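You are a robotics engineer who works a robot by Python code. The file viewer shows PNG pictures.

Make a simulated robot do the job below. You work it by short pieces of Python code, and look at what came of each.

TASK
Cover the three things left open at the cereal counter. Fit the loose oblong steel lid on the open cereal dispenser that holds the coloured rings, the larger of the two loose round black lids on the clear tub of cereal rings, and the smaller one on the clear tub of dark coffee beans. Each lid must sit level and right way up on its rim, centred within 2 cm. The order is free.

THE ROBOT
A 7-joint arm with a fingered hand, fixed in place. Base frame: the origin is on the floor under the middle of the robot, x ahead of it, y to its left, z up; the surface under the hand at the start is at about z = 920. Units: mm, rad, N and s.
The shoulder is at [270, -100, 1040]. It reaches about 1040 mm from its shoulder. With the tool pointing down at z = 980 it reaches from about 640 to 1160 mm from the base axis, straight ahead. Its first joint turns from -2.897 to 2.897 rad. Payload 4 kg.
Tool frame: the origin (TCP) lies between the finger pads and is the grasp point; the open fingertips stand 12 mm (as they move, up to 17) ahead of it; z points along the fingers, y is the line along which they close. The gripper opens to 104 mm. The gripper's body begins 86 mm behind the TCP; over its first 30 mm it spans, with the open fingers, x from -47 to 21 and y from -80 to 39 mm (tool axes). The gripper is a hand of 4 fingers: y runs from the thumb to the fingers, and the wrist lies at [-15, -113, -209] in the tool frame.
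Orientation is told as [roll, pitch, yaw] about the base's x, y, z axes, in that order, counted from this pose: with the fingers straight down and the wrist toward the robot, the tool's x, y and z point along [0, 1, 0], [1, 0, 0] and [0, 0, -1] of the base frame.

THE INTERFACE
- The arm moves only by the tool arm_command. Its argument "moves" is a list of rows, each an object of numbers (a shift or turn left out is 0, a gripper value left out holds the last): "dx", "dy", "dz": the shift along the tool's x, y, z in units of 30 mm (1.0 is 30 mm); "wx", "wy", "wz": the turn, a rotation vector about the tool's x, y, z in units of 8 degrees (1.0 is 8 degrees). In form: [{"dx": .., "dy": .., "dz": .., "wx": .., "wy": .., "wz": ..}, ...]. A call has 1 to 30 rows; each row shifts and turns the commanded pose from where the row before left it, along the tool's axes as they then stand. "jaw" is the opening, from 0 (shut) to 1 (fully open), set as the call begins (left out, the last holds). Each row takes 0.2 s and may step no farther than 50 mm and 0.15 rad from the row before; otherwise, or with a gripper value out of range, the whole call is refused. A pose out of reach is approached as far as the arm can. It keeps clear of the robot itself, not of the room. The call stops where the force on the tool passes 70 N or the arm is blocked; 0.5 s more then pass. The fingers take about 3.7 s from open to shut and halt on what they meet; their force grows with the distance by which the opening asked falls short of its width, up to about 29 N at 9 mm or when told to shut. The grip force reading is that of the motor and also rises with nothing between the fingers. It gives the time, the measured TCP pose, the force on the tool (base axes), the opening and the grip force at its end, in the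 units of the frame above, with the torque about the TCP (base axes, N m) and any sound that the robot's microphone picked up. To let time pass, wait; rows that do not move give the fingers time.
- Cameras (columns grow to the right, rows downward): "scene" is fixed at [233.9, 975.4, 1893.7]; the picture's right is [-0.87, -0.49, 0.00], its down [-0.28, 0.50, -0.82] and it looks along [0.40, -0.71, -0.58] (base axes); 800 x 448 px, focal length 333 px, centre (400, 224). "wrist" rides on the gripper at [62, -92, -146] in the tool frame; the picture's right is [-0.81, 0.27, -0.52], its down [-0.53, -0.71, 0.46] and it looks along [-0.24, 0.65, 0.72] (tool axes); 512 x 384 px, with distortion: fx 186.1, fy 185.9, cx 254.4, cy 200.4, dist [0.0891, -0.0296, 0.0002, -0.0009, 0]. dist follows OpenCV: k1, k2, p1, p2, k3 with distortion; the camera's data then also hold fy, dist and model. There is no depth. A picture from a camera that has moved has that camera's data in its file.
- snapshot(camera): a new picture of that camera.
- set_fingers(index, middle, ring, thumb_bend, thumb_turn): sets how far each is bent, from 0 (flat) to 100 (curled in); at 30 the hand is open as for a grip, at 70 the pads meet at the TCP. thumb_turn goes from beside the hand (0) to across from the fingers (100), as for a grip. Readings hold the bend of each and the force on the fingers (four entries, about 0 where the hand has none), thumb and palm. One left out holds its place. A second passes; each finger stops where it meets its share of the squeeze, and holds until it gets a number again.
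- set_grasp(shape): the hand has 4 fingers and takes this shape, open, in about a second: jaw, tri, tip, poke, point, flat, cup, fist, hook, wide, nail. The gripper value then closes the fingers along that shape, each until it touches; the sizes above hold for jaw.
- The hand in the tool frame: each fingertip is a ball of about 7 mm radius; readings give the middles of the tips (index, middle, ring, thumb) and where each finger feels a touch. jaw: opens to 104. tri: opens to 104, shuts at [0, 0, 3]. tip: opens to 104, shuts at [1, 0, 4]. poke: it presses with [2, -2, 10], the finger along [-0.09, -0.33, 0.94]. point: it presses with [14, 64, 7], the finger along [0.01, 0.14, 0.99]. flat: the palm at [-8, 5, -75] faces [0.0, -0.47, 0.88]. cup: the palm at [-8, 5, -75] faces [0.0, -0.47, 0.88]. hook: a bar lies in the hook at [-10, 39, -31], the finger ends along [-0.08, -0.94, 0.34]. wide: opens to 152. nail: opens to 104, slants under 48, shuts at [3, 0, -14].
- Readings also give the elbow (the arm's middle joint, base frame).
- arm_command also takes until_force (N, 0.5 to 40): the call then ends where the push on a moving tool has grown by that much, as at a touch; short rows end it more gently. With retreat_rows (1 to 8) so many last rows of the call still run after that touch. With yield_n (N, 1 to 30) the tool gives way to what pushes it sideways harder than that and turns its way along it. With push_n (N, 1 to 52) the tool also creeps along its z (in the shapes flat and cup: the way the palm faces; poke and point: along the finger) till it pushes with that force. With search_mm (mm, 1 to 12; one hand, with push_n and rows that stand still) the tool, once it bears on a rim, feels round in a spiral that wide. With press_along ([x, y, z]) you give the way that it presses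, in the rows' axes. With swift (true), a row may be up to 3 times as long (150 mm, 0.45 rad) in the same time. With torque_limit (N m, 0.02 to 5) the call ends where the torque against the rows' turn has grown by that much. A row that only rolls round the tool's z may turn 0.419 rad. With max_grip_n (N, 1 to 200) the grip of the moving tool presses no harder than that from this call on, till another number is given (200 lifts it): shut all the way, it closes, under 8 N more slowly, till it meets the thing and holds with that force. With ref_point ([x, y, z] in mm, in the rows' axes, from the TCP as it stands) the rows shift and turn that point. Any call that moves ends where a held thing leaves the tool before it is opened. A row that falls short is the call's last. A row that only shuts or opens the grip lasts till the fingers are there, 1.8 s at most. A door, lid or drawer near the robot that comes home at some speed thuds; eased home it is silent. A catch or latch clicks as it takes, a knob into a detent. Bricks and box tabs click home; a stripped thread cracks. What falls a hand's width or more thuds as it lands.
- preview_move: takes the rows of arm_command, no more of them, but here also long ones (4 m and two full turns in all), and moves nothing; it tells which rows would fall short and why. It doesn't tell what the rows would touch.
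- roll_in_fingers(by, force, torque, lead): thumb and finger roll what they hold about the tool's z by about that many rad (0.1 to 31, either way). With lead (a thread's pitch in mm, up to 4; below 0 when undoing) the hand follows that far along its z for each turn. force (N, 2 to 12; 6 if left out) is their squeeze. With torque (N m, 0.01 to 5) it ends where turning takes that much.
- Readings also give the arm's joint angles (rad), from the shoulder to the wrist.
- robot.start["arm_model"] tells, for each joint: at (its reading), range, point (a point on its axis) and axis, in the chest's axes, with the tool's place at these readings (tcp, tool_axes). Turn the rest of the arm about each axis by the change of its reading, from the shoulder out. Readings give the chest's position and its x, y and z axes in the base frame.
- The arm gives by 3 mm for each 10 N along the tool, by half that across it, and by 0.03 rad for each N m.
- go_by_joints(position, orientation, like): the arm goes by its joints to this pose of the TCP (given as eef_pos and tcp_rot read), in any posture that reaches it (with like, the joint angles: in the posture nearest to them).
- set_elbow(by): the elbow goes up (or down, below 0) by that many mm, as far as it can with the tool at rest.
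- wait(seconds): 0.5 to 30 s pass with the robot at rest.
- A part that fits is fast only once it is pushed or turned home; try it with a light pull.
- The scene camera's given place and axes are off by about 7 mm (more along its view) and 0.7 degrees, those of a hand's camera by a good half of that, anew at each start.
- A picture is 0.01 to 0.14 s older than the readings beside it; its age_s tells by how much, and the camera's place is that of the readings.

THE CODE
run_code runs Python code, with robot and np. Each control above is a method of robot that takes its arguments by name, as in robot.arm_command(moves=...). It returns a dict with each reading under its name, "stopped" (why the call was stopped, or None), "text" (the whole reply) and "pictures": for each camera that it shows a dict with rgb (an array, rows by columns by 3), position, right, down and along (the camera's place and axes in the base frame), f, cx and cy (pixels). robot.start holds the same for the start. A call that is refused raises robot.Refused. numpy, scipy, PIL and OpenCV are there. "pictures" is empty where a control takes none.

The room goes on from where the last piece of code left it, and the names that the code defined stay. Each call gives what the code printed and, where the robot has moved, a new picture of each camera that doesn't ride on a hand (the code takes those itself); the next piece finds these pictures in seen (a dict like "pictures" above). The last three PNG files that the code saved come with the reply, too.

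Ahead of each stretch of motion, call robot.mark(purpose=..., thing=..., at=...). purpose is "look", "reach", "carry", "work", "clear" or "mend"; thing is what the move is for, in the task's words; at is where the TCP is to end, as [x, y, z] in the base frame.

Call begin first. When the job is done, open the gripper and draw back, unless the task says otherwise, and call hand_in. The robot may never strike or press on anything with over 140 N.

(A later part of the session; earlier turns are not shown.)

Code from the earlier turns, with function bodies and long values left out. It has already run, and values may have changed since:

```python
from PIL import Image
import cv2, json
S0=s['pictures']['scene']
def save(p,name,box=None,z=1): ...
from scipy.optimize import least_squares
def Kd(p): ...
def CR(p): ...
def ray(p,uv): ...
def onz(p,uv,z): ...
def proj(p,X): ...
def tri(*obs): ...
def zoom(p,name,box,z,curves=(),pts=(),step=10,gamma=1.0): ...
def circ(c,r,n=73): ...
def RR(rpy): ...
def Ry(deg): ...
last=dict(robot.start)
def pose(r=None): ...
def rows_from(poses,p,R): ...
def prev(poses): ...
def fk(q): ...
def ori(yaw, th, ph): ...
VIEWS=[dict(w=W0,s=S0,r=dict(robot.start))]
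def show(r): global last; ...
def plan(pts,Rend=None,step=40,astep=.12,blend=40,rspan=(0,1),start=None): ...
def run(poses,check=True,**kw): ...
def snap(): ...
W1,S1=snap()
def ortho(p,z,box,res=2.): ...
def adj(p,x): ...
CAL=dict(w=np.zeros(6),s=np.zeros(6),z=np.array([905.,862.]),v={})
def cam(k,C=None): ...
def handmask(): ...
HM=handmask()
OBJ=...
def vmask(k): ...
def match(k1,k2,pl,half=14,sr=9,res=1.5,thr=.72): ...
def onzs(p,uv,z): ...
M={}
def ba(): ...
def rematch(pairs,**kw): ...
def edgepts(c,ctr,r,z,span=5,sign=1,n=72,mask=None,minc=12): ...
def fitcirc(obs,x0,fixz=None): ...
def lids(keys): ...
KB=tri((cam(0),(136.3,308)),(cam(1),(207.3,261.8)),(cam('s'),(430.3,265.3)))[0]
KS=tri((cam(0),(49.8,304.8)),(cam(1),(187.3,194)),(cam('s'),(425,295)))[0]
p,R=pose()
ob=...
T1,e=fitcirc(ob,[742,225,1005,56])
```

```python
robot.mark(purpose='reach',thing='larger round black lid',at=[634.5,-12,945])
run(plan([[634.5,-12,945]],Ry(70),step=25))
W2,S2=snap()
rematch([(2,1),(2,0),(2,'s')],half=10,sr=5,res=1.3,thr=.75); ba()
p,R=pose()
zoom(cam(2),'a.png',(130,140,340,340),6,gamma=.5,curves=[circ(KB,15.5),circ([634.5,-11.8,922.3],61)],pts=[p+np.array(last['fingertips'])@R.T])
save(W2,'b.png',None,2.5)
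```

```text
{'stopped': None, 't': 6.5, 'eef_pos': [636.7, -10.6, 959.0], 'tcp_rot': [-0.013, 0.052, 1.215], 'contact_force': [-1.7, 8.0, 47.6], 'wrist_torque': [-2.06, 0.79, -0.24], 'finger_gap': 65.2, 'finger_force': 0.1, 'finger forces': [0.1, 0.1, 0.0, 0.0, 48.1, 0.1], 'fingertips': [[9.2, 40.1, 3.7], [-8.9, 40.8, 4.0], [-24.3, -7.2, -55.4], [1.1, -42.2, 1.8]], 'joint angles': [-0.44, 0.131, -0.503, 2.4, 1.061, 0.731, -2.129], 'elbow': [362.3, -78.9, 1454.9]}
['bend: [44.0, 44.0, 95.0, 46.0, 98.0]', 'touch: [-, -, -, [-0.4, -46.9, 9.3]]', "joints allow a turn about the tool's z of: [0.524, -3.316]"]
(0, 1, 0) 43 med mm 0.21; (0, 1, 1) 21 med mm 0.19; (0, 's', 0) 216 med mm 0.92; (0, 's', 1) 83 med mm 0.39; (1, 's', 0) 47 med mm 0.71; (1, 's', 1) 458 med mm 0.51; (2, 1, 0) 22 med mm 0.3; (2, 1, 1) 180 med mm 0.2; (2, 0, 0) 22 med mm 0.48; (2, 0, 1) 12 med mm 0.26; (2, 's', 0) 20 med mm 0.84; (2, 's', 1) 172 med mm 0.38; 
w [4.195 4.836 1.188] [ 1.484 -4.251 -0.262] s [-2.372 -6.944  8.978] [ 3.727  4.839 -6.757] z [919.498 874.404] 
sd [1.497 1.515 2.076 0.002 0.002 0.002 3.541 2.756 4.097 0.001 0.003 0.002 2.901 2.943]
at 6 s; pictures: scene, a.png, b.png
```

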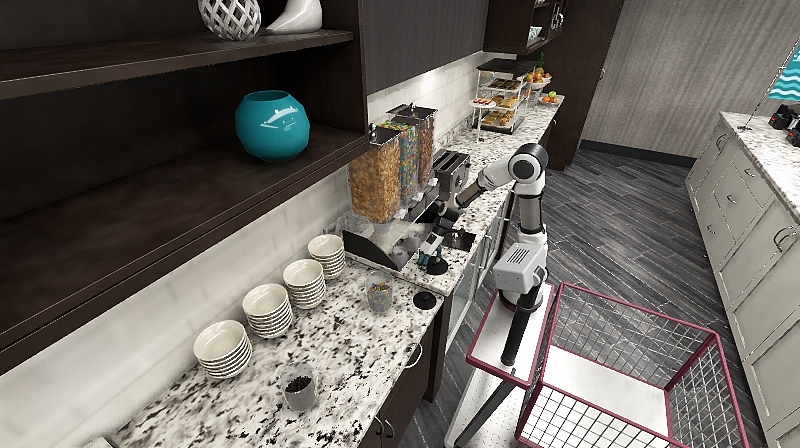

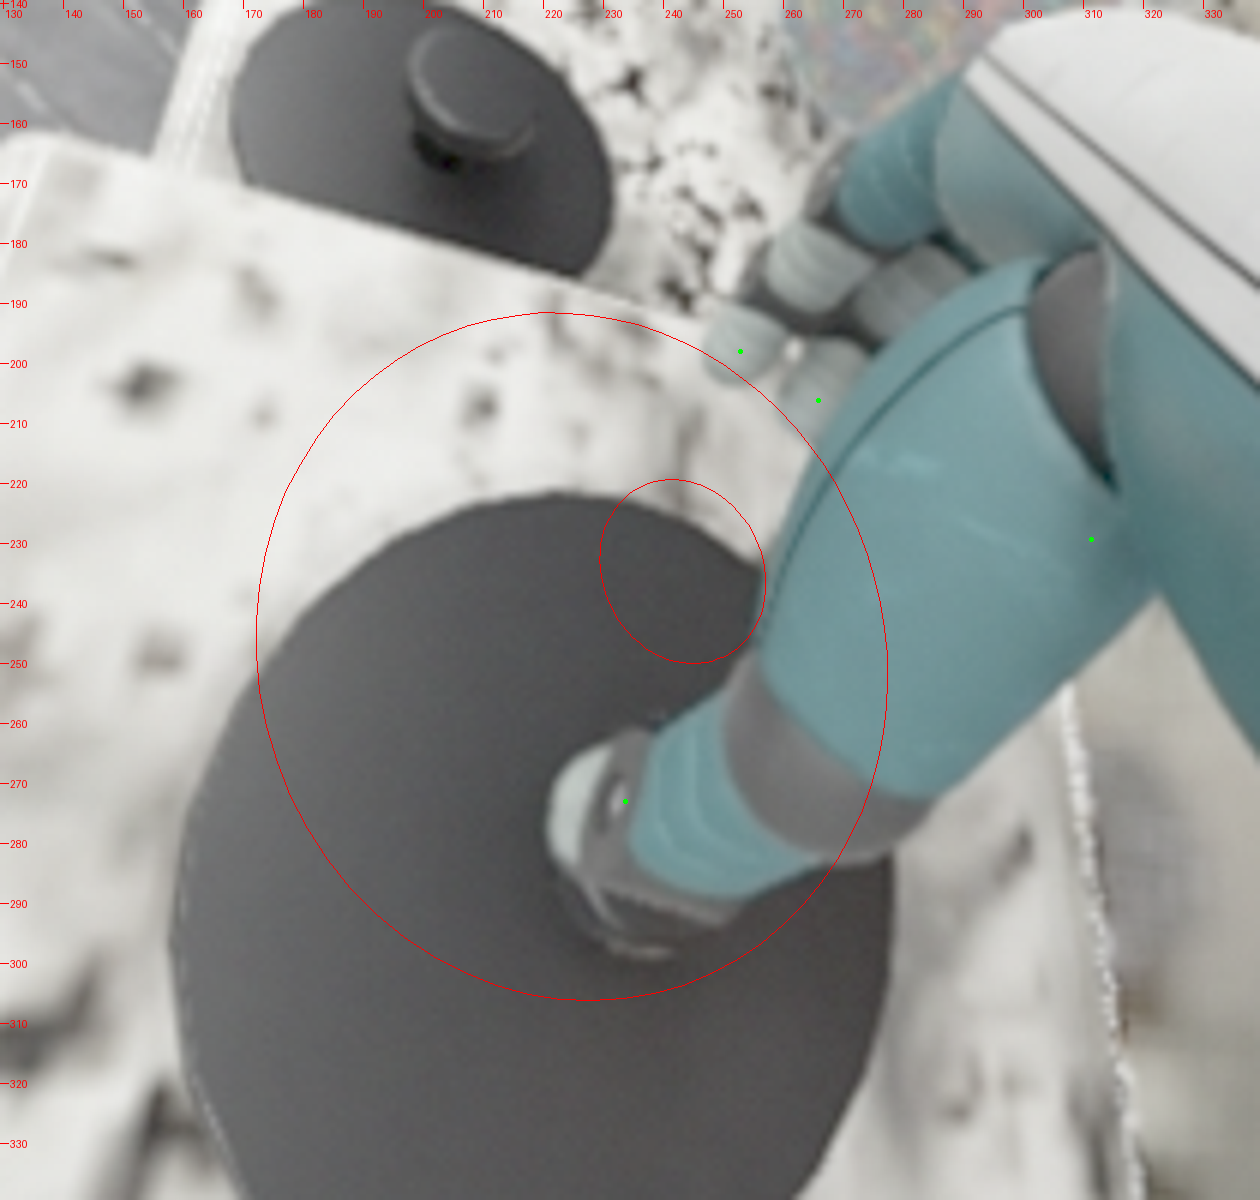

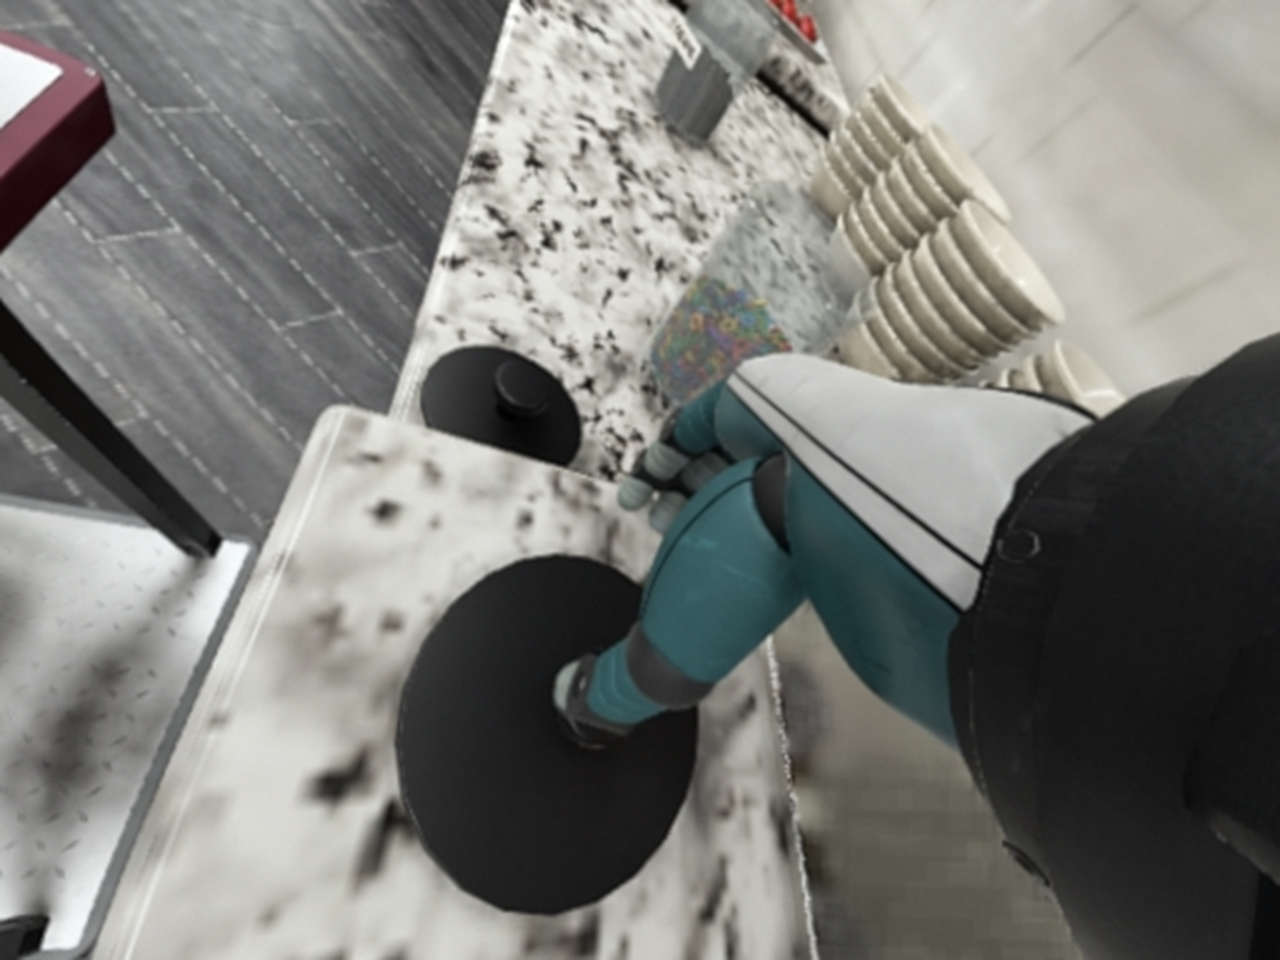

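```python
SREF=S2
def findlid(k,x,r,span=9,it=3):
    x=np.array(list(x)+[r],float)
    for i in range(it):
        o=edgepts(cam(k),x,r,x[2],span=span if i==0 else 6,minc=50,mask=None if k=='s' else HM)
        x,e=fitcirc([(k,o)],x,x[2])
    return x,e,len(o)
print(onz(cam(2),(236,283),950))
B,e,n=findlid(2,[620,-56,923],61);print(B,e,n)
d=np.abs(np.asarray(S2['rgb']).astype(int)-np.asarray(S1['rgb']).astype(int)).clip(0,85)*3
Image.fromarray(d.astype(np.uint8)).resize((1600,896)).save('a.png')
zoom(cam('s'),'b.png',(400,205,490,320),10,gamma=.6,curves=[circ(B,61)])
p,R=pose(); print('thumb touch',p+R@np.array([-0.4,-46.9,9.3]))
```

```text
[627.903 -55.991 950.   ]
[632.859 -51.401 923.     60.929] 0.22474797675507113 50
thumb touch [620.705 -55.137 952.156]
at 6 s; pictures: a.png, b.png
```

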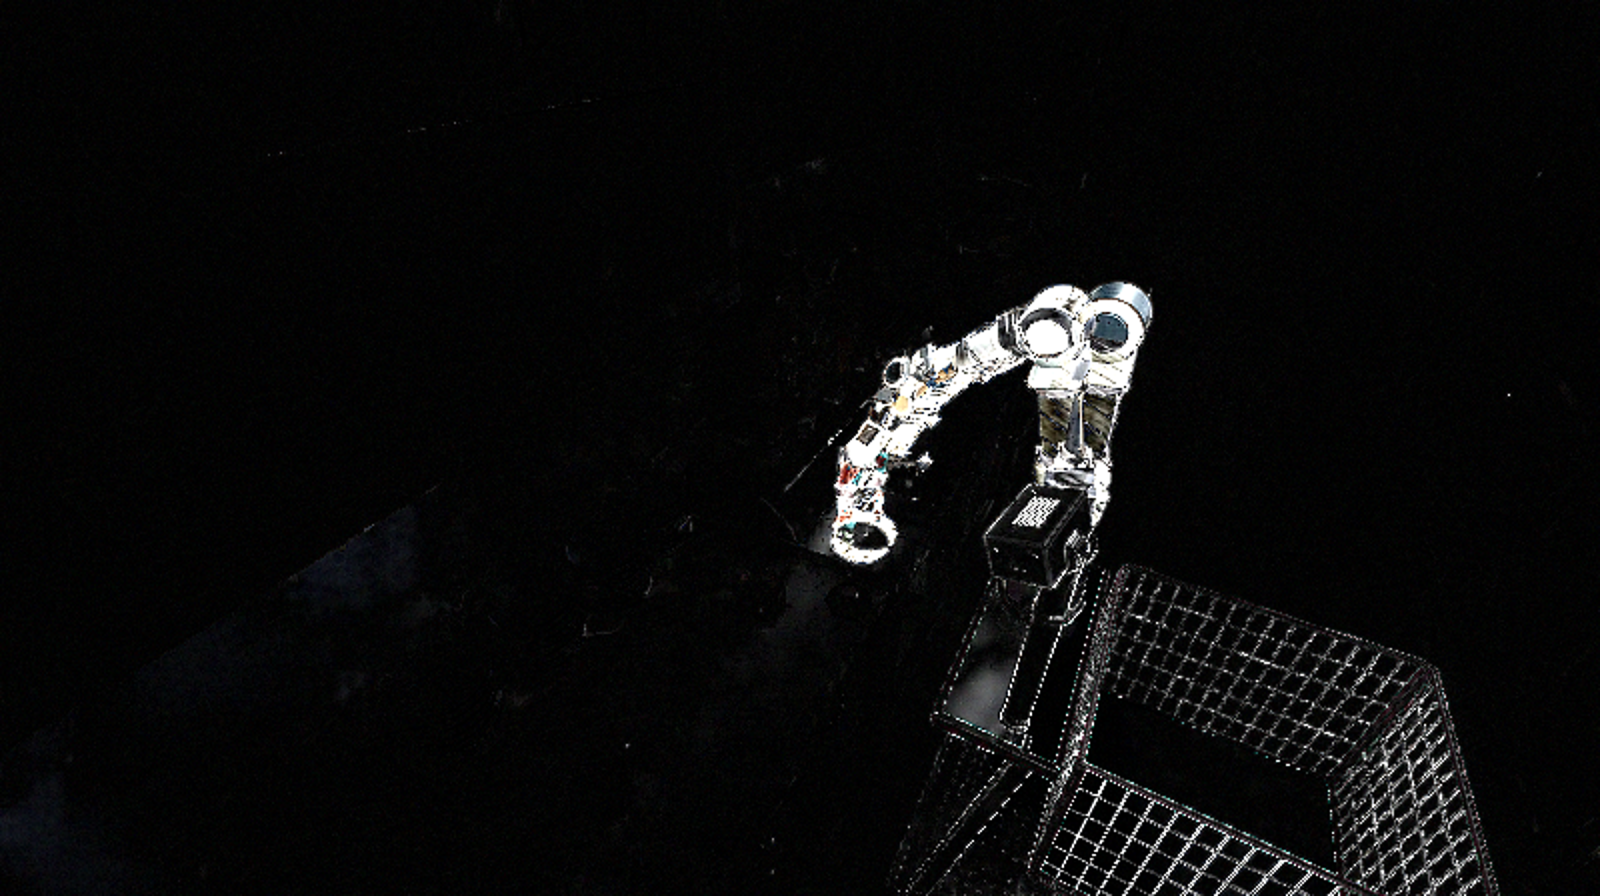

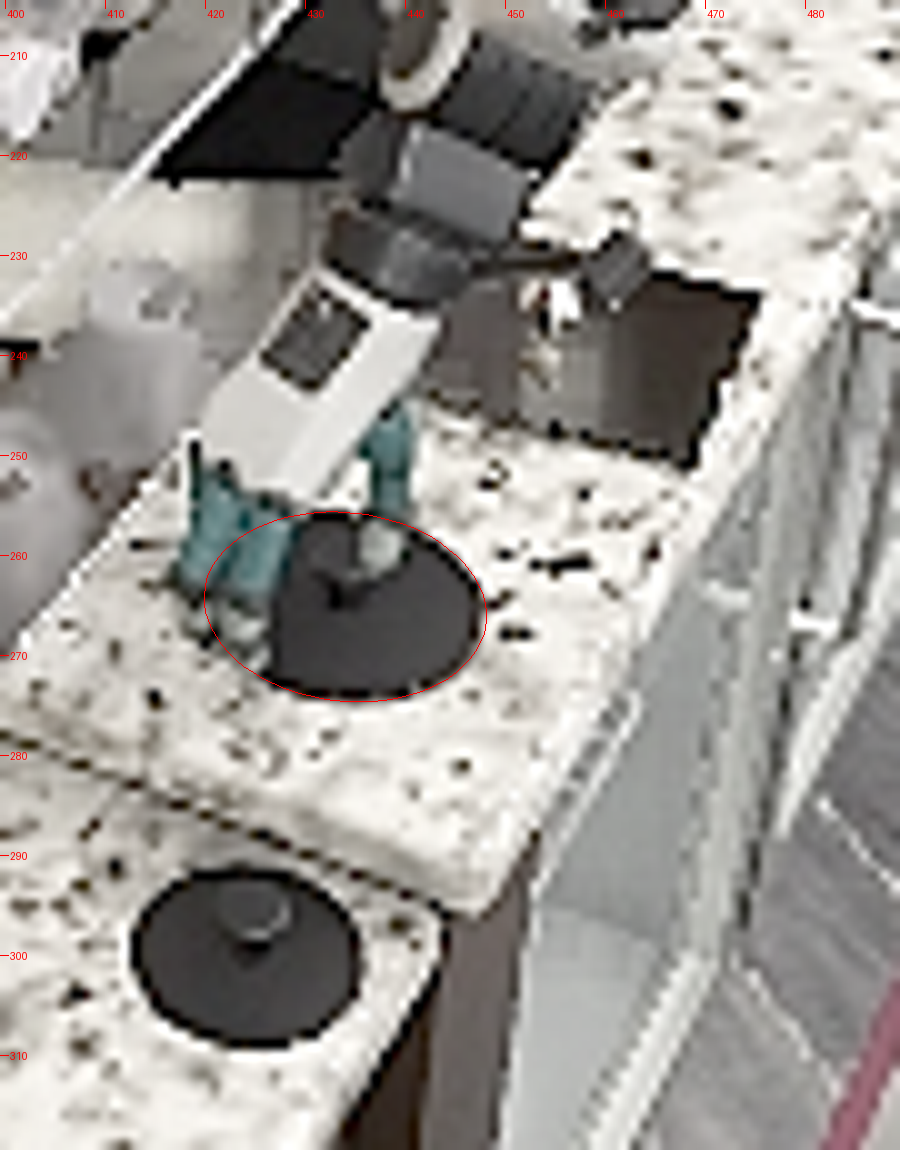

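```python
SREF=S0
robot.mark(purpose='mend',thing='larger round black lid',at=[633,-51.5,980])
pc,Rc=np.array([634.5,-12,945.]),Ry(70)
ps=plan([[634.5,-12,980],[633,-51.5,980]],Rc,step=25,blend=12,start=(pc,Rc))
show(robot.arm_command(moves=rows_from(ps,pc,Rc)))
W3,S3=snap()
OBJ['big']=[(633,-51,918),(633,-51,925),66]
for k in list(M):
    if 2 in k[:2]: del M[k]
rematch([(3,1),(3,0),(3,'s')],half=10,sr=5,res=1.3,thr=.75); ba()
B,e,n=findlid(3,[633,-51,923],61);print(B,e,n)
p,R=pose()
zoom(cam(3),'a.png',(130,140,340,340),6,gamma=.5,curves=[circ([B[0],B[1],950],15.5),circ(B,61)],pts=[p+np.array(last['fingertips'])@R.T])
```

```text
{'stopped': None, 't': 7.9, 'eef_pos': [632.5, -51.9, 979.7], 'tcp_rot': [0.001, 0.001, 1.223], 'contact_force': [0.8, 0.1, -0.8], 'wrist_torque': [-0.02, -0.03, -0.01], 'finger_gap': 66.1, 'finger_force': 0.0, 'finger forces': [0.1, 0.0, 0.1, 0.0, 0.1, 0.0], 'fingertips': [[9.2, 40.1, 3.7], [-8.9, 40.8, 4.0], [-24.3, -7.2, -55.4], [-1.0, -42.2, 3.3]], 'joint angles': [-0.344, 0.103, -0.552, 2.381, 0.997, 0.862, -2.175], 'elbow': [350.6, -94.5, 1458.2]}
['bend: [44.0, 44.0, 95.0, 45.0, 99.0]', "joints allow a turn about the tool's z of: [0.698, -3.316]"]
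(0, 1, 0) 43 med mm 0.22; (0, 1, 1) 21 med mm 0.16; (0, 's', 0) 216 med mm 0.92; (0, 's', 1) 83 med mm 0.4; (1, 's', 0) 47 med mm 0.67; (1, 's', 1) 458 med mm 0.5; (3, 1, 0) 17 med mm 0.2; (3, 1, 1) 569 med mm 0.4; (3, 0, 0) 20 med mm 0.24; (3, 0, 1) 15 med mm 0.27; (3, 's', 0) 27 med mm 0.7; (3, 's', 1) 403 med mm 0.66; 
w [4.001 4.438 1.467] [ 0.468 -4.983 -0.787] s [-3.7   -5.594  6.782] [ 4.16  5.57 -6.3 ] z [918.085 872.969] 
sd [1.553 1.538 2.062 0.002 0.002 0.002 3.542 2.756 4.176 0.001 0.003 0.002 2.938 2.984]
[632.325 -51.82  923.     60.855] 0.3628371215110453 33
at 8 s; pictures: scene, a.png
```

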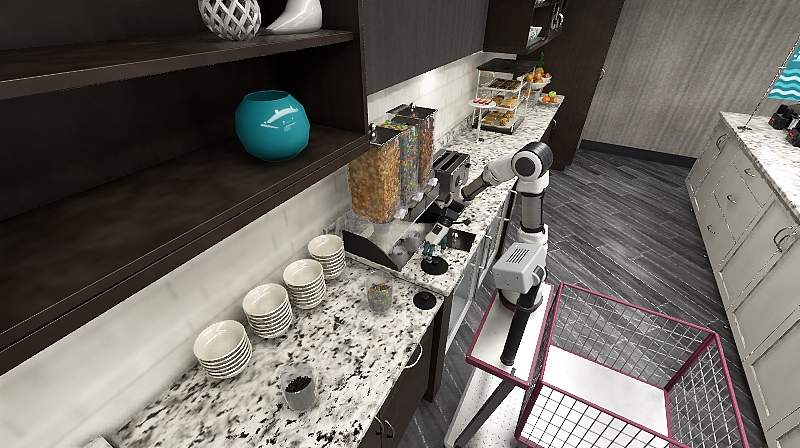

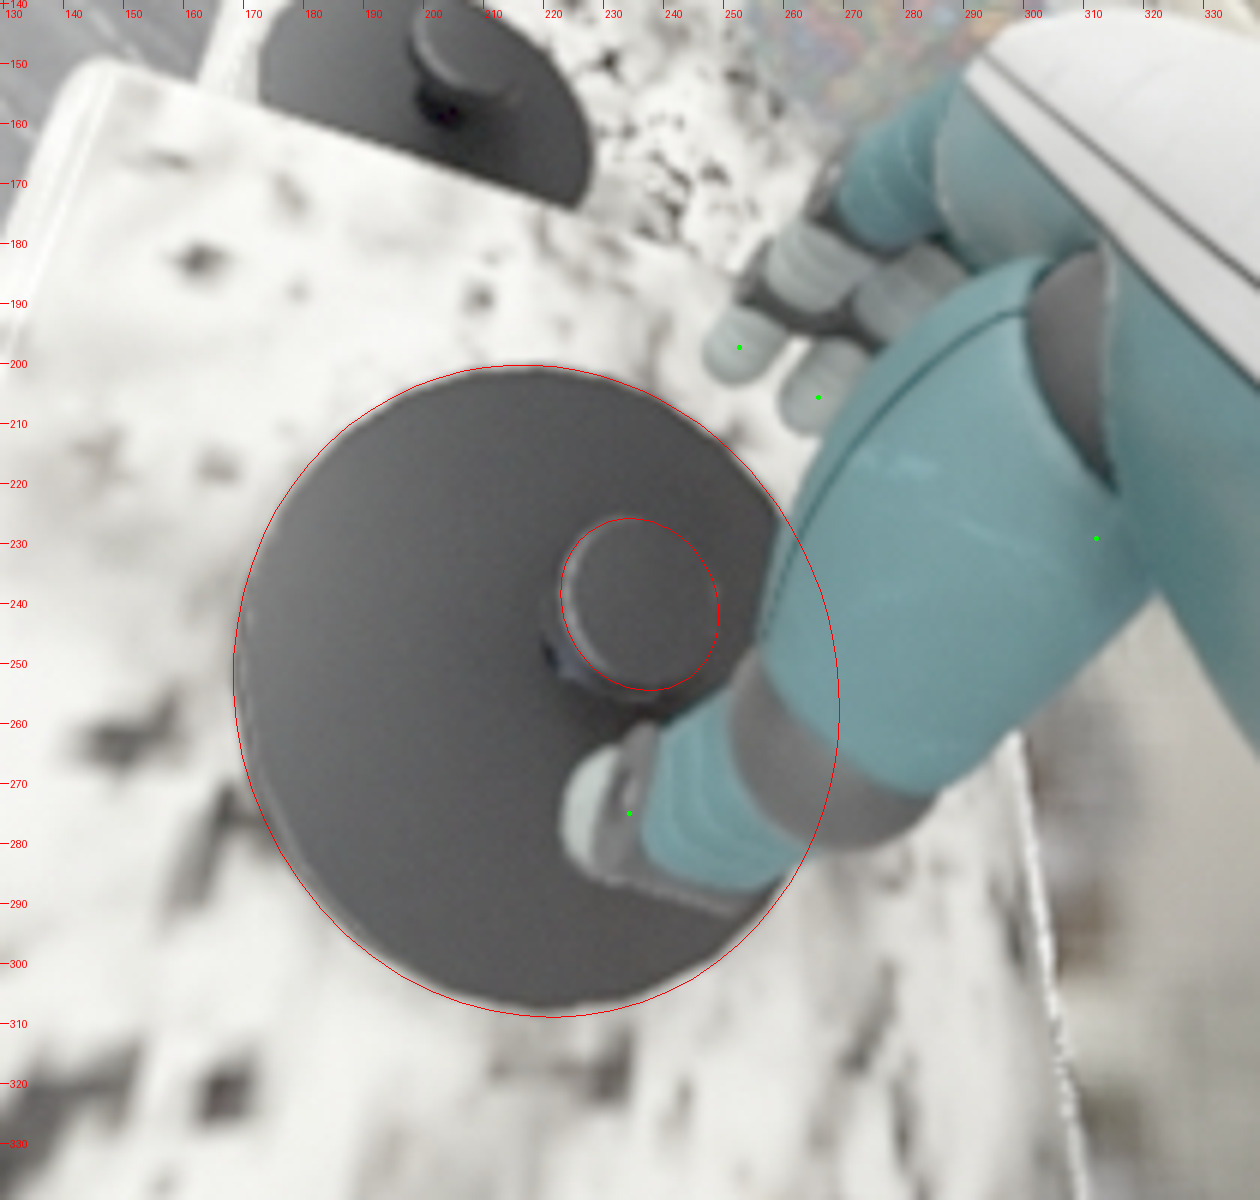

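```python
robot.mark(purpose='reach',thing='larger round black lid',at=[632.5,-51.8,944])
r=run(plan([[632.5,-51.8,944]],Ry(70),step=15),until_force=6)
W4,S4=snap()
B,e,n=findlid(4,[633,-51,923],61);print(B,e,n)
p,R=pose()
if r['stopped'] is None and np.linalg.norm(B[:2]-p[:2])<4 and n>15:
    show(robot.arm_command(moves=[{}],jaw=0.0,max_grip_n=15))
    W5,S5=snap()
    B,e,n=findlid(5,[633,-51,923],61);print(B,e,n)
p,R=pose()
zoom(cam(len(VIEWS)-1),'a.png',(130,140,340,340),6,gamma=.5,curves=[circ([B[0],B[1],950],15.5),circ(B,61)],pts=[p+np.array(last['fingertips'])@R.T])
```

```text
{'stopped': None, 't': 9.8, 'eef_pos': [632.3, -52.7, 943.5], 'tcp_rot': [0.001, 0.001, 1.223], 'contact_force': [-0.6, 0.0, -0.3], 'wrist_torque': [0.01, 0.01, -0.02], 'finger_gap': 66.1, 'finger_force': 0.0, 'finger forces': [0.1, 0.0, 0.1, 0.1, 0.0, 0.0], 'fingertips': [[9.2, 40.1, 3.7], [-8.9, 40.8, 4.0], [-24.3, -7.2, -55.4], [-1.0, -42.2, 3.3]], 'joint angles': [-0.311, 0.185, -0.536, 2.419, 1.112, 0.84, -2.33], 'elbow': [383.2, -82.4, 1449.5]}
['bend: [44.0, 44.0, 95.0, 45.0, 99.0]', "joints allow a turn about the tool's z of: [0.524, -3.316]"]
[631.912 -52.025 923.     61.605] 0.316178183976374 28
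{'stopped': None, 't': 12.3, 'eef_pos': [632.2, -52.6, 943.5], 'tcp_rot': [0.001, 0.001, 1.223], 'contact_force': [0.4, -0.3, 0.3], 'wrist_torque': [0.01, 0.0, 0.0], 'finger_gap': 17.7, 'finger_force': 13.4, 'finger forces': [5.2, 6.2, 0.0, 0.0, 14.5, 0.0], 'fingertips': [[8.9, 12.3, 2.9], [-7.8, 13.3, 3.6], [-24.2, -6.8, -61.7], [1.0, -16.1, 1.1]], 'joint angles': [-0.311, 0.185, -0.536, 2.419, 1.112, 0.84, -2.33], 'elbow': [383.2, -82.4, 1449.5]}
['mean force: [-0.06, 0.13, 0.03]', 'bend: [67.0, 67.0, 99.0, 61.0, 100.0]', 'touch: [[7.2, 13.4, -5.0], [-7.3, 10.0, 1.2], -, [1.0, -16.2, -1.9]]', "joints allow a turn about the tool's z of: [0.524, -3.316]"]
[634.012 -48.675 923.     63.337] 0.4767363018115007 27
at 12 s; pictures: scene, a.png
```

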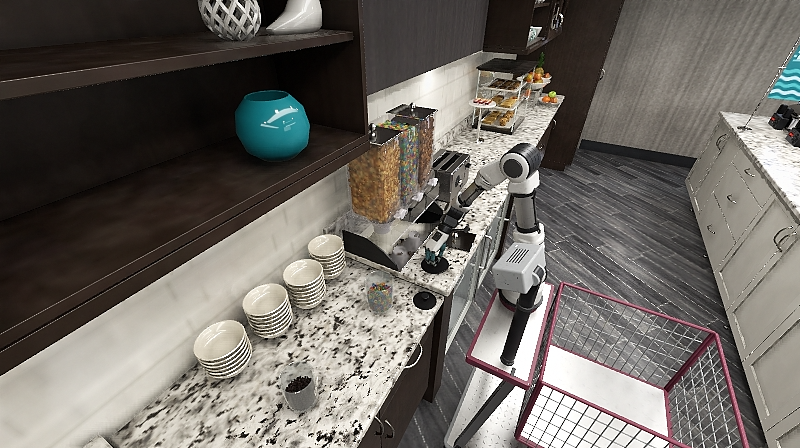

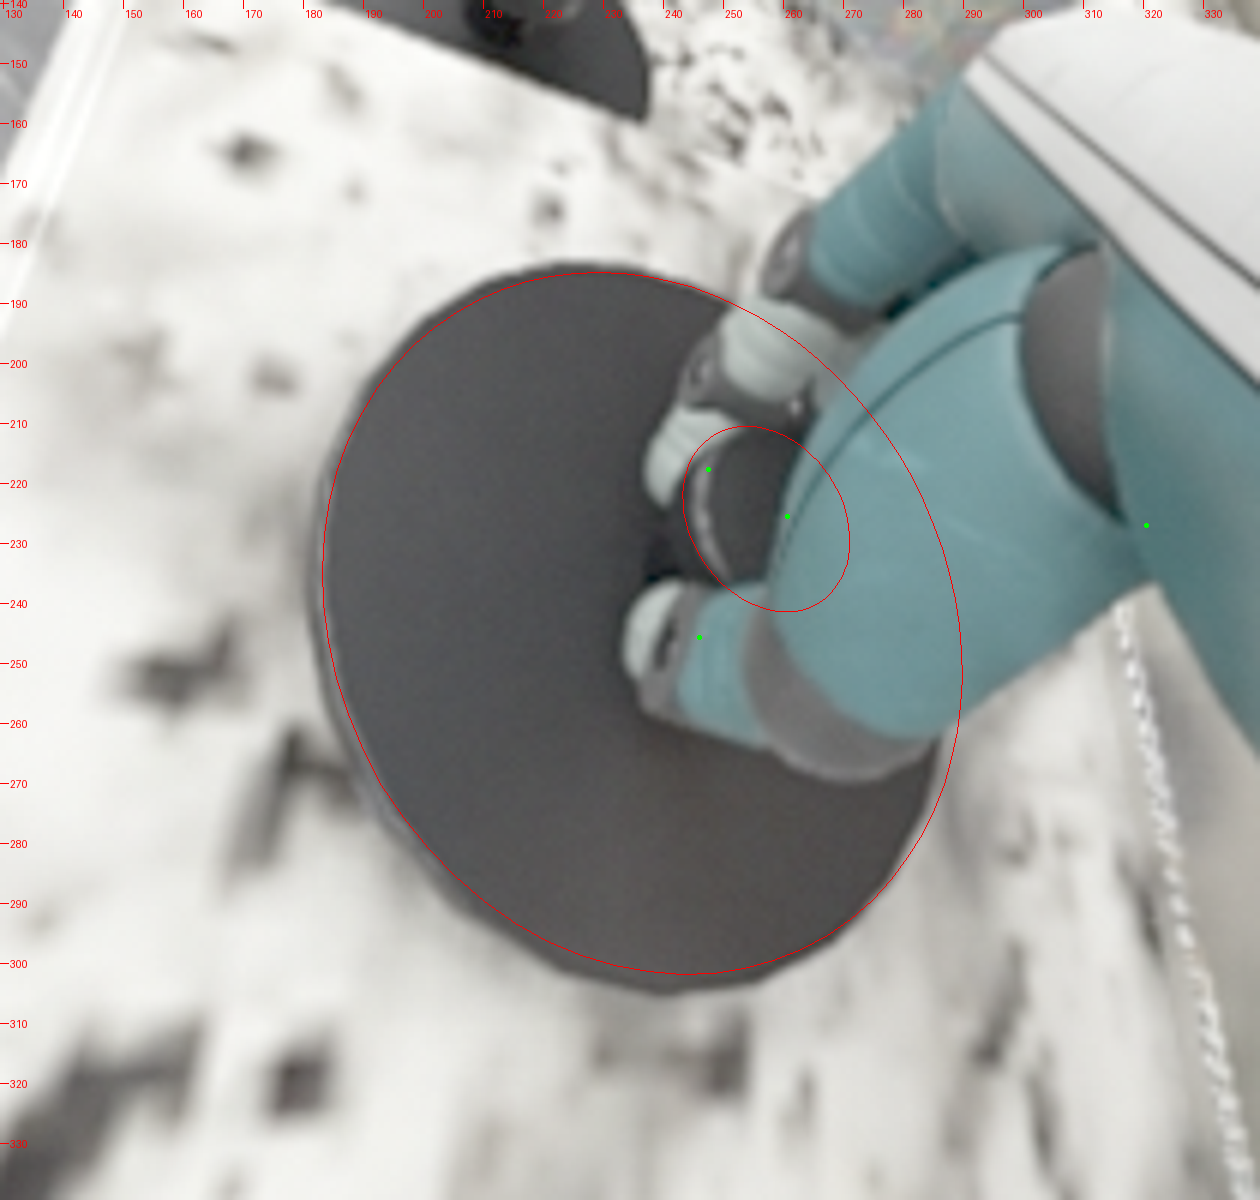

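```python
print('valve',tri((cam(0),(215,207)),(cam('s'),(402,215))))
def fit3d(k,uv,r,x0):
    c=cam(k); rs=np.array([ray(c,u)[1] for u in uv]); o=c['position']
    def f(x):
        n=np.array([x[3],x[4],1.]); P=o+rs*(((x[:3]-o)@n)/(rs@n))[:,None]
        return np.r_[np.linalg.norm(P-x[:3],axis=1)-r,x[3:]*2]
    s=least_squares(f,list(x0[:3])+[0,0],loss='soft_l1',f_scale=.4,x_scale=[1,1,1,.02,.02]); return s.x,np.abs(s.fun).mean()
HM2=np.ones((384,512),np.uint8); cv2.fillPoly(HM2,[np.array([(512,125),(440,150),(300,135),(262,165),(243,192),(232,220),(228,250),(240,270),(275,275),(325,245),(378,305),(425,384),(512,384)])],0)
def held(k,r,dz=-15):
    p,R=pose(VIEWS[k]['r']); x=np.r_[p+[0,0,dz],r]
    for i in range(2):
        o=edgepts(cam(k),x,x[3],x[2],span=8,minc=30,mask=HM2,n=144); x,e=fitcirc([(k,o)],x,x[2])
    y,e=fit3d(k,o,r,x); print('held: centre',y[:3],'rel',y[:3]-p,'normal xy',y[3:],'err',round(e,2),len(o)); return y
held(4,61,-21); held(5,61)
robot.mark(purpose='carry',thing='larger round black lid',at=[745,215,1052])
run(plan([[632.3,-52,1065],[745,215,1052]],Ry(58),step=40,blend=80))
W6,S6=snap()
L=held(6,61)
zoom(cam(6),'a.png',(130,120,340,340),6,gamma=.7,curves=[circ(T1,54),circ([T1[0],T1[1],874],50),circ(L,61)])
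zoom(adj(S6,CAL['s']),'b.png',(340,225,430,325),10,curves=[circ(T1,54),circ(L,61)])
```

```text
valve (array([ 780.805,  -23.631, 1149.628]), [1.6, 1.6])
held: centre [631.614 -50.622 921.506] rel [ -0.686   2.078 -21.994] normal xy [-0.048 -0.022] err 0.32 89
held: centre [630.718 -51.526 926.83 ] rel [ -1.482   1.074 -16.67 ] normal xy [ 0.049 -0.028] err 0.57 88
{'stopped': None, 't': 15.9, 'eef_pos': [744.7, 216.6, 1051.6], 'tcp_rot': [0.0, -0.001, 1.012], 'contact_force': [0.7, -0.3, -0.7], 'wrist_torque': [-0.01, 0.02, -0.01], 'finger_gap': 17.7, 'finger_force': 15.1, 'finger forces': [6.7, 7.2, 0.0, 0.0, 15.9, 0.0], 'fingertips': [[7.6, 12.4, 3.4], [-9.0, 11.7, 2.8], [-25.0, -5.0, -65.6], [0.5, -15.4, 1.7]], 'joint angles': [-0.728, 0.258, -0.312, 1.92, 0.84, 0.56, -1.199], 'elbow': [386.9, -12.4, 1440.3]}
['bend: [68.0, 67.0, 100.0, 62.0, 100.0]', 'touch: [[6.5, 13.0, -5.3], [-6.5, 7.7, 3.2], -, [0.4, -16.4, -1.5]]', "joints allow a turn about the tool's z of: [1.047, -2.967]"]
held: centre [ 745.866  216.555 1035.8  ] rel [  1.166  -0.045 -15.8  ] normal xy [ 0.025 -0.071] err 0.84 91
at 16 s; pictures: scene, a.png, b.png
```

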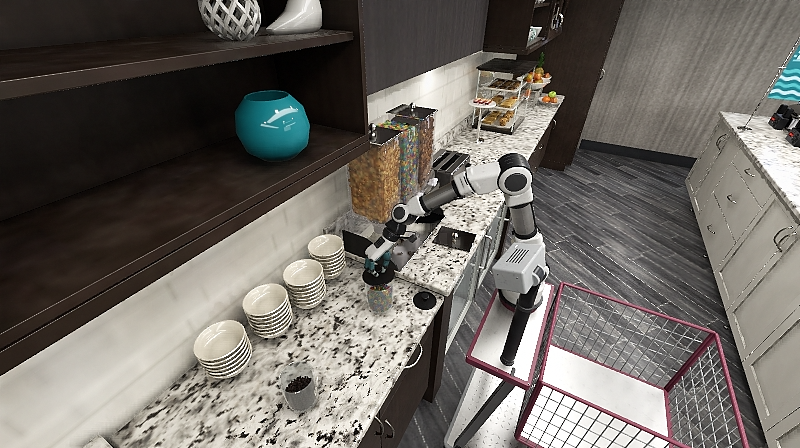

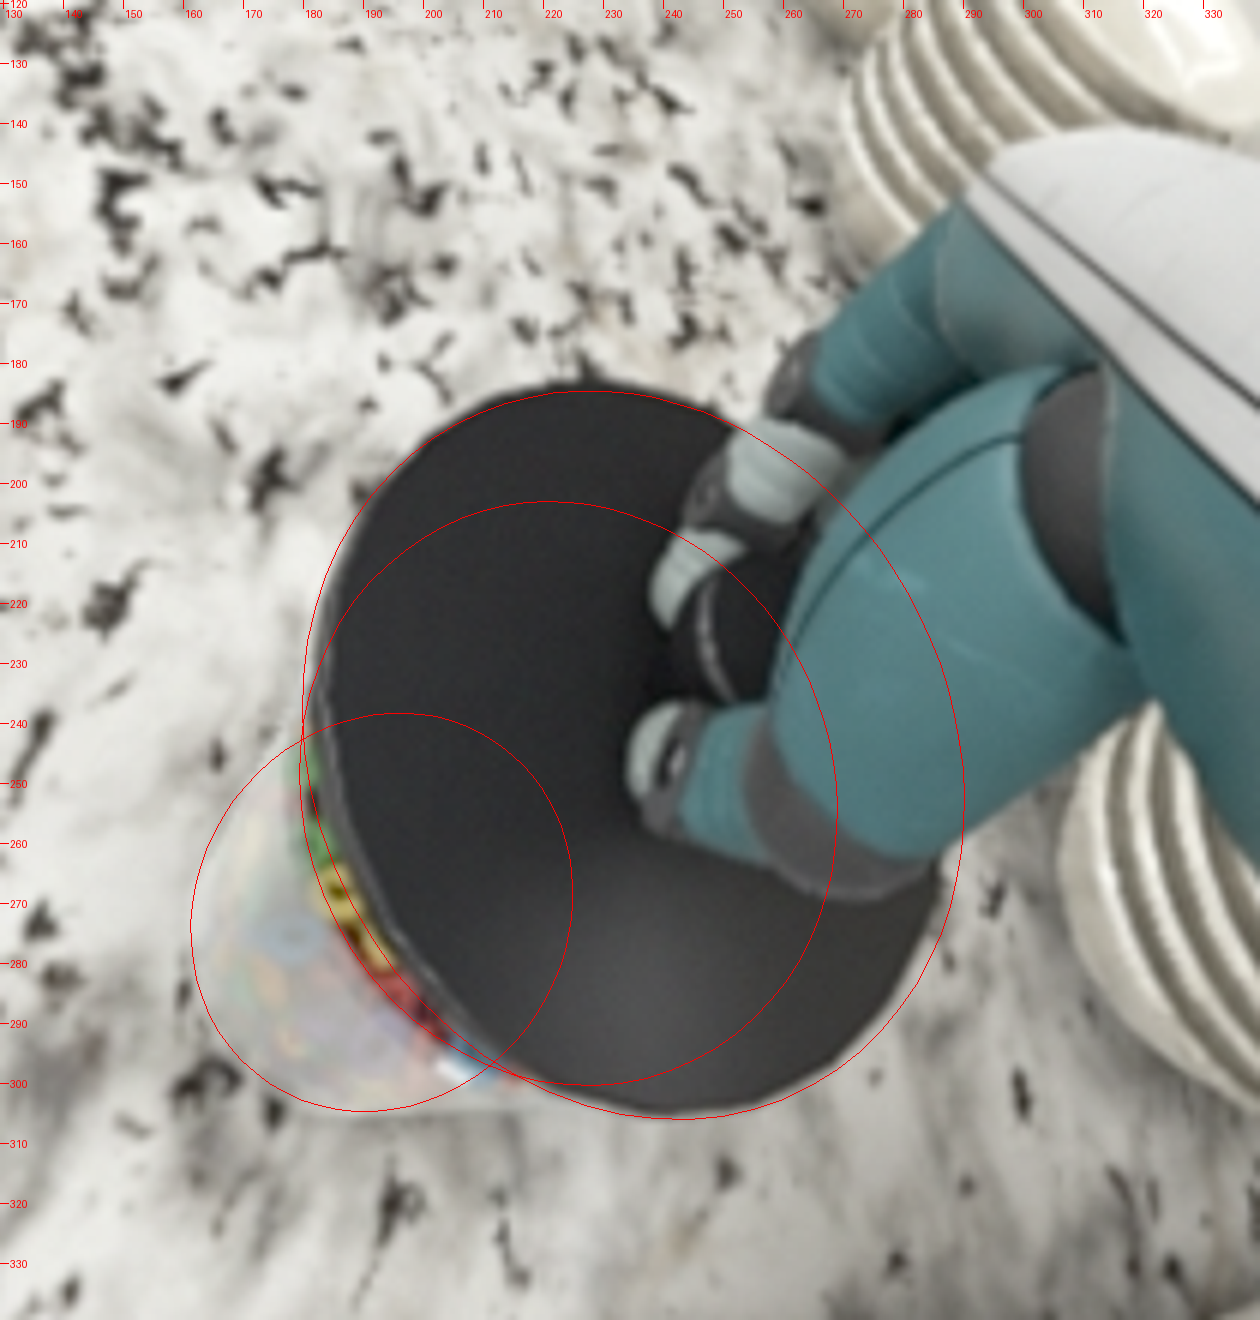

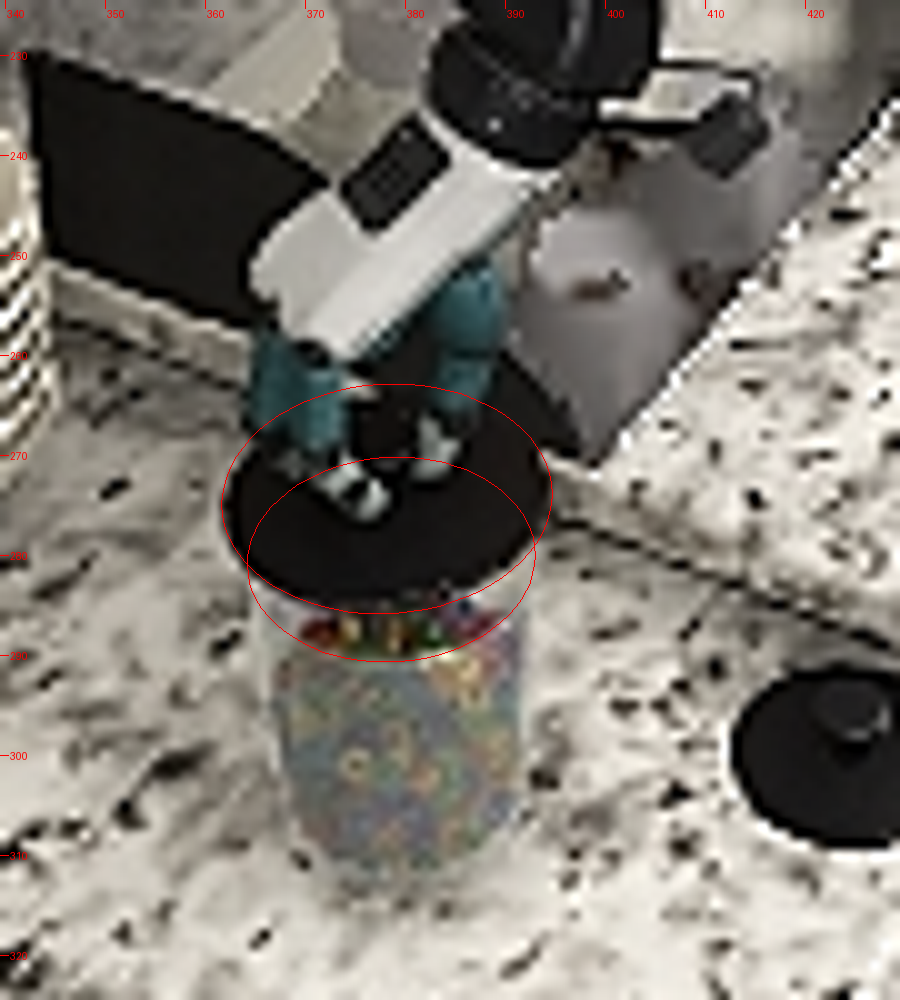

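```python
robot.mark(purpose='carry',thing='larger round black lid',at=[744,215.5,1021])
p,R=pose()
ps=[(np.array([744,215.5,z]),Ry(58)) for z in (1046,1041,1036,1032,1029,1026,1024,1022,1020,1018,1016,1014,1012)]
r=run(ps,until_force=3.5)
W7,S7=snap()
L=held(7,61)
zoom(cam(7),'a.png',(130,120,340,340),6,gamma=.7,curves=[circ(T1,54),circ([T1[0],T1[1],874],50),circ(L,61)])
zoom(adj(S7,CAL['s']),'b.png',(340,225,430,325),10,curves=[circ([T1[0],T1[1],1006],61)])
```

```text
{'stopped': "stopped in row 10: the force on the tool changed by as much as was asked; the commanded pose now lies on the row's line, as far along as the tool got", 't': 18.5, 'eef_pos': [744.0, 214.5, 1022.8], 'tcp_rot': [-0.002, -0.001, 1.014], 'contact_force': [-0.3, 0.5, 1.2], 'wrist_torque': [0.01, -0.05, 0.0], 'finger_gap': 17.8, 'finger_force': 15.2, 'finger forces': [6.3, 9.4, 0.0, 0.0, 14.6, 0.0], 'fingertips': [[7.6, 12.4, 3.4], [-9.0, 11.7, 2.8], [-25.0, -5.0, -65.6], [0.5, -15.4, 1.7]], 'joint angles': [-0.684, 0.286, -0.265, 1.965, 0.93, 0.506, -1.307], 'elbow': [396.5, -10.5, 1436.5]}
['bend: [68.0, 67.0, 100.0, 62.0, 100.0]', 'touch: [[6.7, 12.9, -5.1], [-6.8, 8.2, 1.5], -, [0.1, -15.7, -3.7]]', "joints allow a turn about the tool's z of: [0.873, -3.142]", "stopped in row 10: the force on the tool changed by as much as was asked; the commanded pose now lies on the row's line, as far along as the tool got"]
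held: centre [ 747.002  214.801 1007.422] rel [  3.002   0.301 -15.378] normal xy [-0.026 -0.025] err 0.22 91
at 18 s; pictures: scene, a.png, b.png
```

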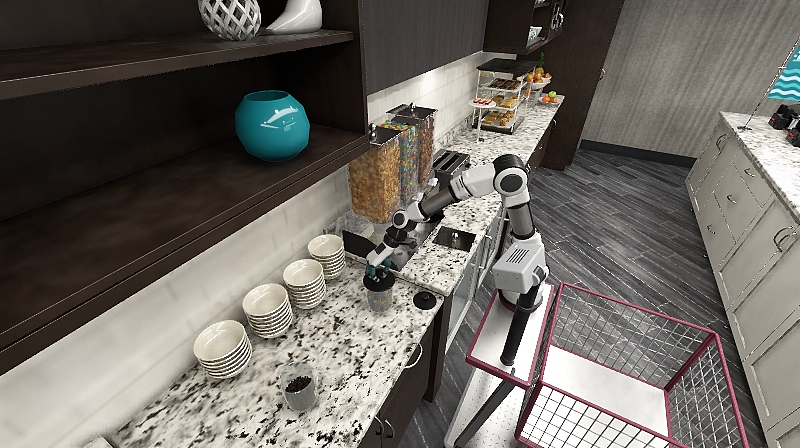

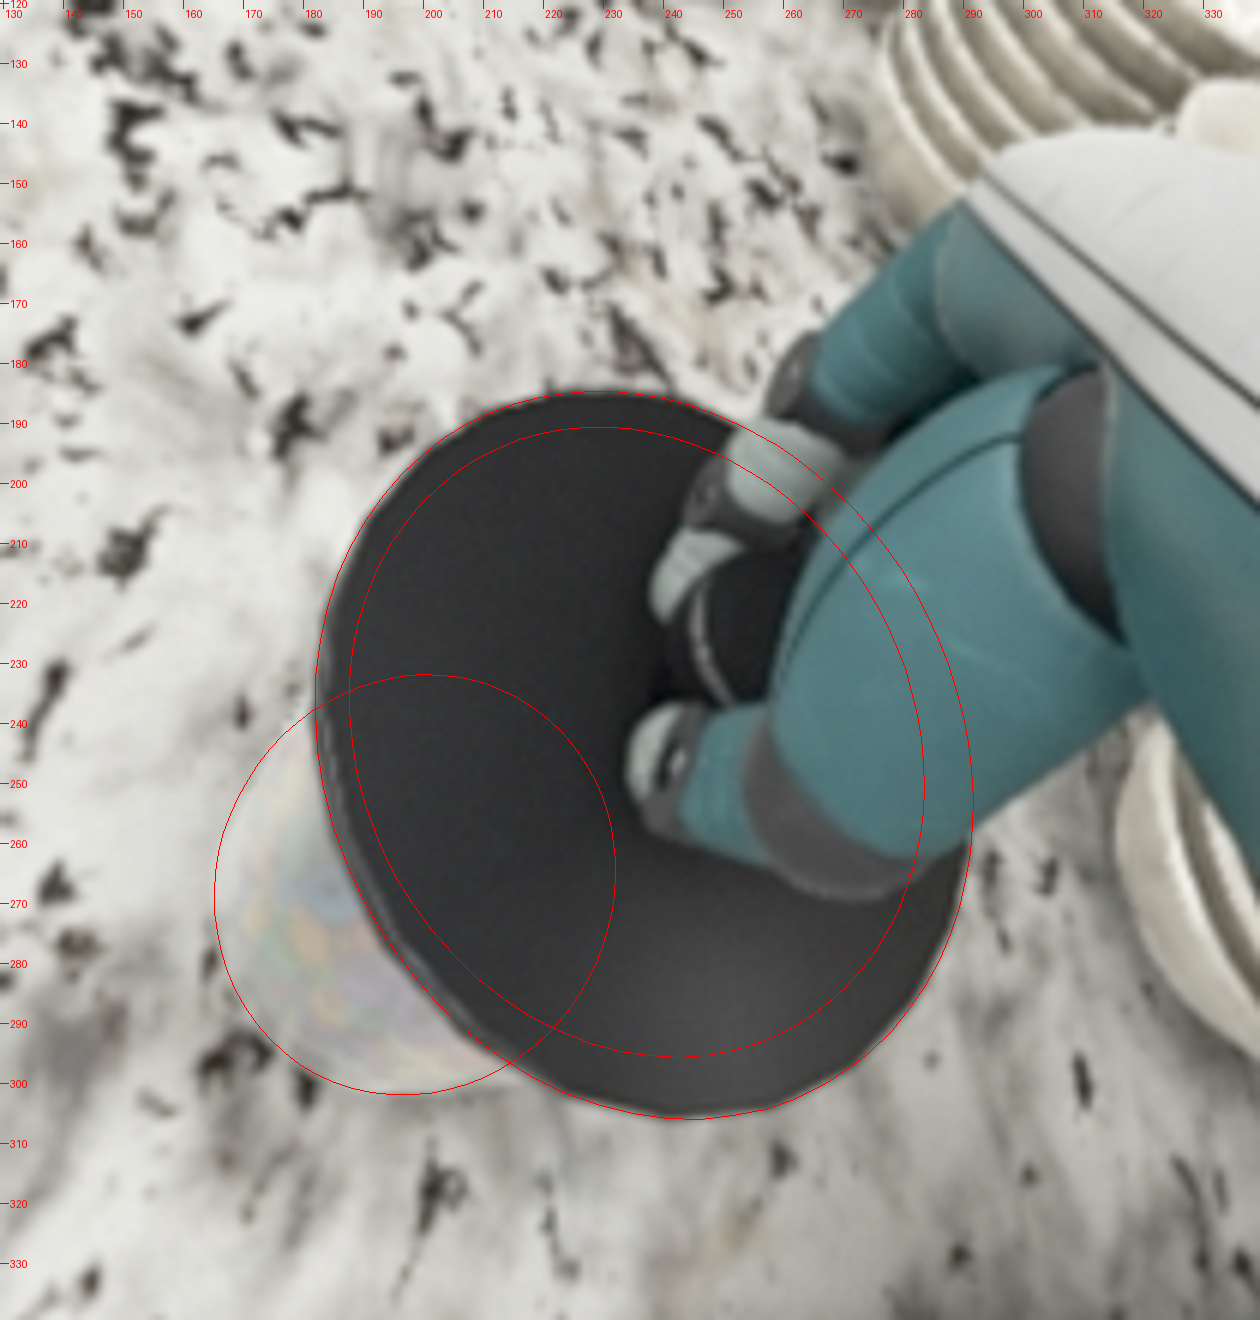

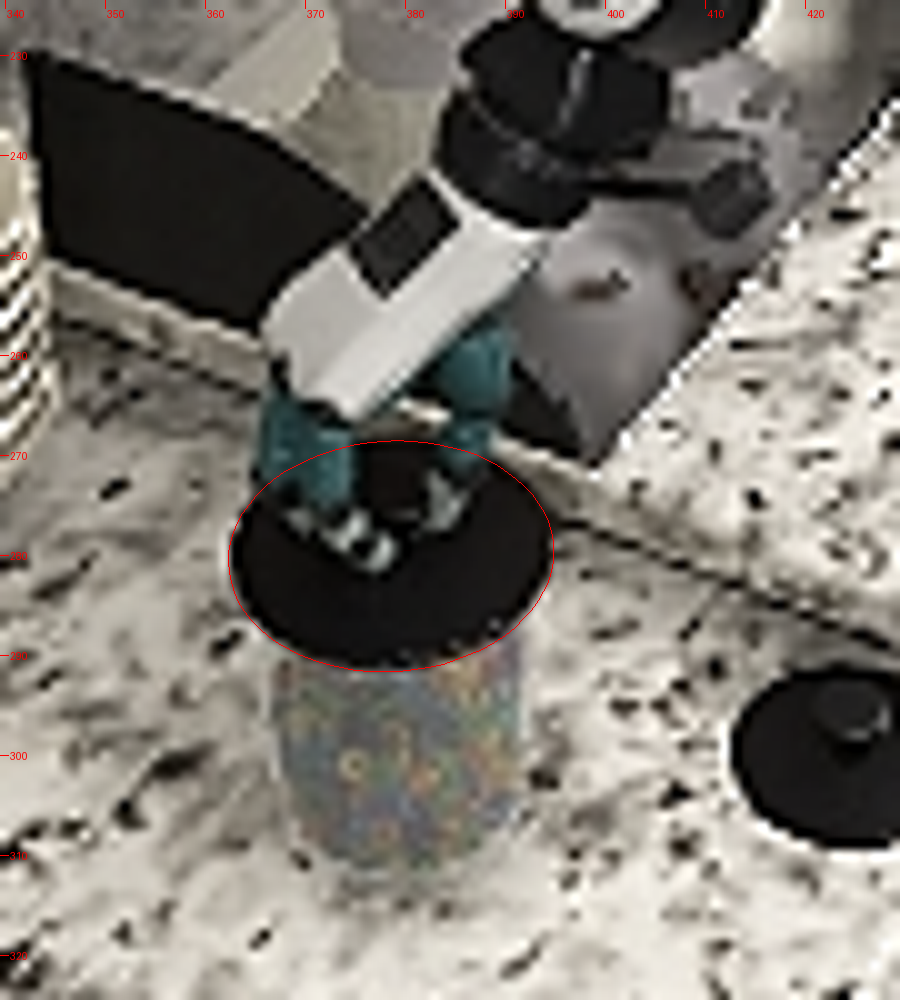

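```python
robot.mark(purpose='clear',thing='larger round black lid',at=[744,215,1026])
r=show(robot.arm_command(moves=[{},{},{'dz':-.05},{'dz':-.05},{},{}],jaw=0.6))
assert r['finger_gap']>45
robot.mark(purpose='reach',thing='smaller round black lid',at=[598,113,945])
run(plan([[744,215,1075],[620,128,1065],[598,113,945]],Ry(76),step=35,blend=45,rspan=(.1,.85)))
W8,S8=snap()
Sm,e,n=findlid(8,[598,113,877],48);print(Sm,e,n)
p,R=pose()
zoom(cam(8),'a.png',(130,140,340,340),6,gamma=.6,curves=[circ([597.7,113,905],15.5),circ([597.7,113,877],48)],pts=[p+np.array(last['fingertips'])@R.T])
zoom(cam(8),'b.png',(0,0,512,384),2.5,curves=[circ([T1[0],T1[1],1006],61),circ([T1[0],T1[1],874],50)],step=50)
zoom(adj(S8,CAL['s']),'c.png',(340,225,460,325),10,curves=[circ([T1[0],T1[1],1006],61),circ([597.7,113,877],48)])
```

```text
{'stopped': None, 't': 20.9, 'eef_pos': [745.8, 214.2, 1025.2], 'tcp_rot': [0.002, 0.0, 1.011], 'contact_force': [0.3, 0.2, -0.5], 'wrist_torque': [-0.03, 0.02, -0.01], 'finger_gap': 62.8, 'finger_force': 0.1, 'finger forces': [0.0, 0.0, 0.0, 0.0, 0.1, 0.0], 'fingertips': [[8.9, 38.5, 3.9], [-7.4, 37.7, 3.4], [-24.8, -7.6, -56.1], [-0.1, -38.9, 3.0]], 'joint angles': [-0.686, 0.286, -0.267, 1.96, 0.923, 0.511, -1.299], 'elbow': [396.5, -10.5, 1436.5]}
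['mean force: [0.12, -0.23, 0.13]', 'bend: [46.0, 46.0, 95.0, 46.0, 100.0]', "joints allow a turn about the tool's z of: [0.873, -3.142]"]
{'stopped': None, 't': 24.2, 'eef_pos': [596.7, 114.3, 945.4], 'tcp_rot': [0.002, 0.004, 1.322], 'contact_force': [-0.7, 0.0, 0.4], 'wrist_torque': [-0.02, 0.02, 0.0], 'finger_gap': 62.8, 'finger_force': 0.0, 'finger forces': [0.0, 0.0, 0.0, 0.1, 0.0, 0.1], 'fingertips': [[8.9, 38.5, 3.9], [-7.4, 37.7, 3.4], [-24.8, -7.6, -56.1], [-0.1, -38.9, 3.0]], 'joint angles': [-0.583, 0.138, -0.286, 2.452, 1.306, 0.597, -2.155], 'elbow': [355.5, -56.6, 1452.6]}
['bend: [46.0, 46.0, 95.0, 46.0, 100.0]', "joints allow a turn about the tool's z of: [0.524, -3.491]"]
[599.12  111.759 877.     49.327] 0.3061986180445207 34
at 24 s; pictures: scene, a.png, b.png, c.png
```

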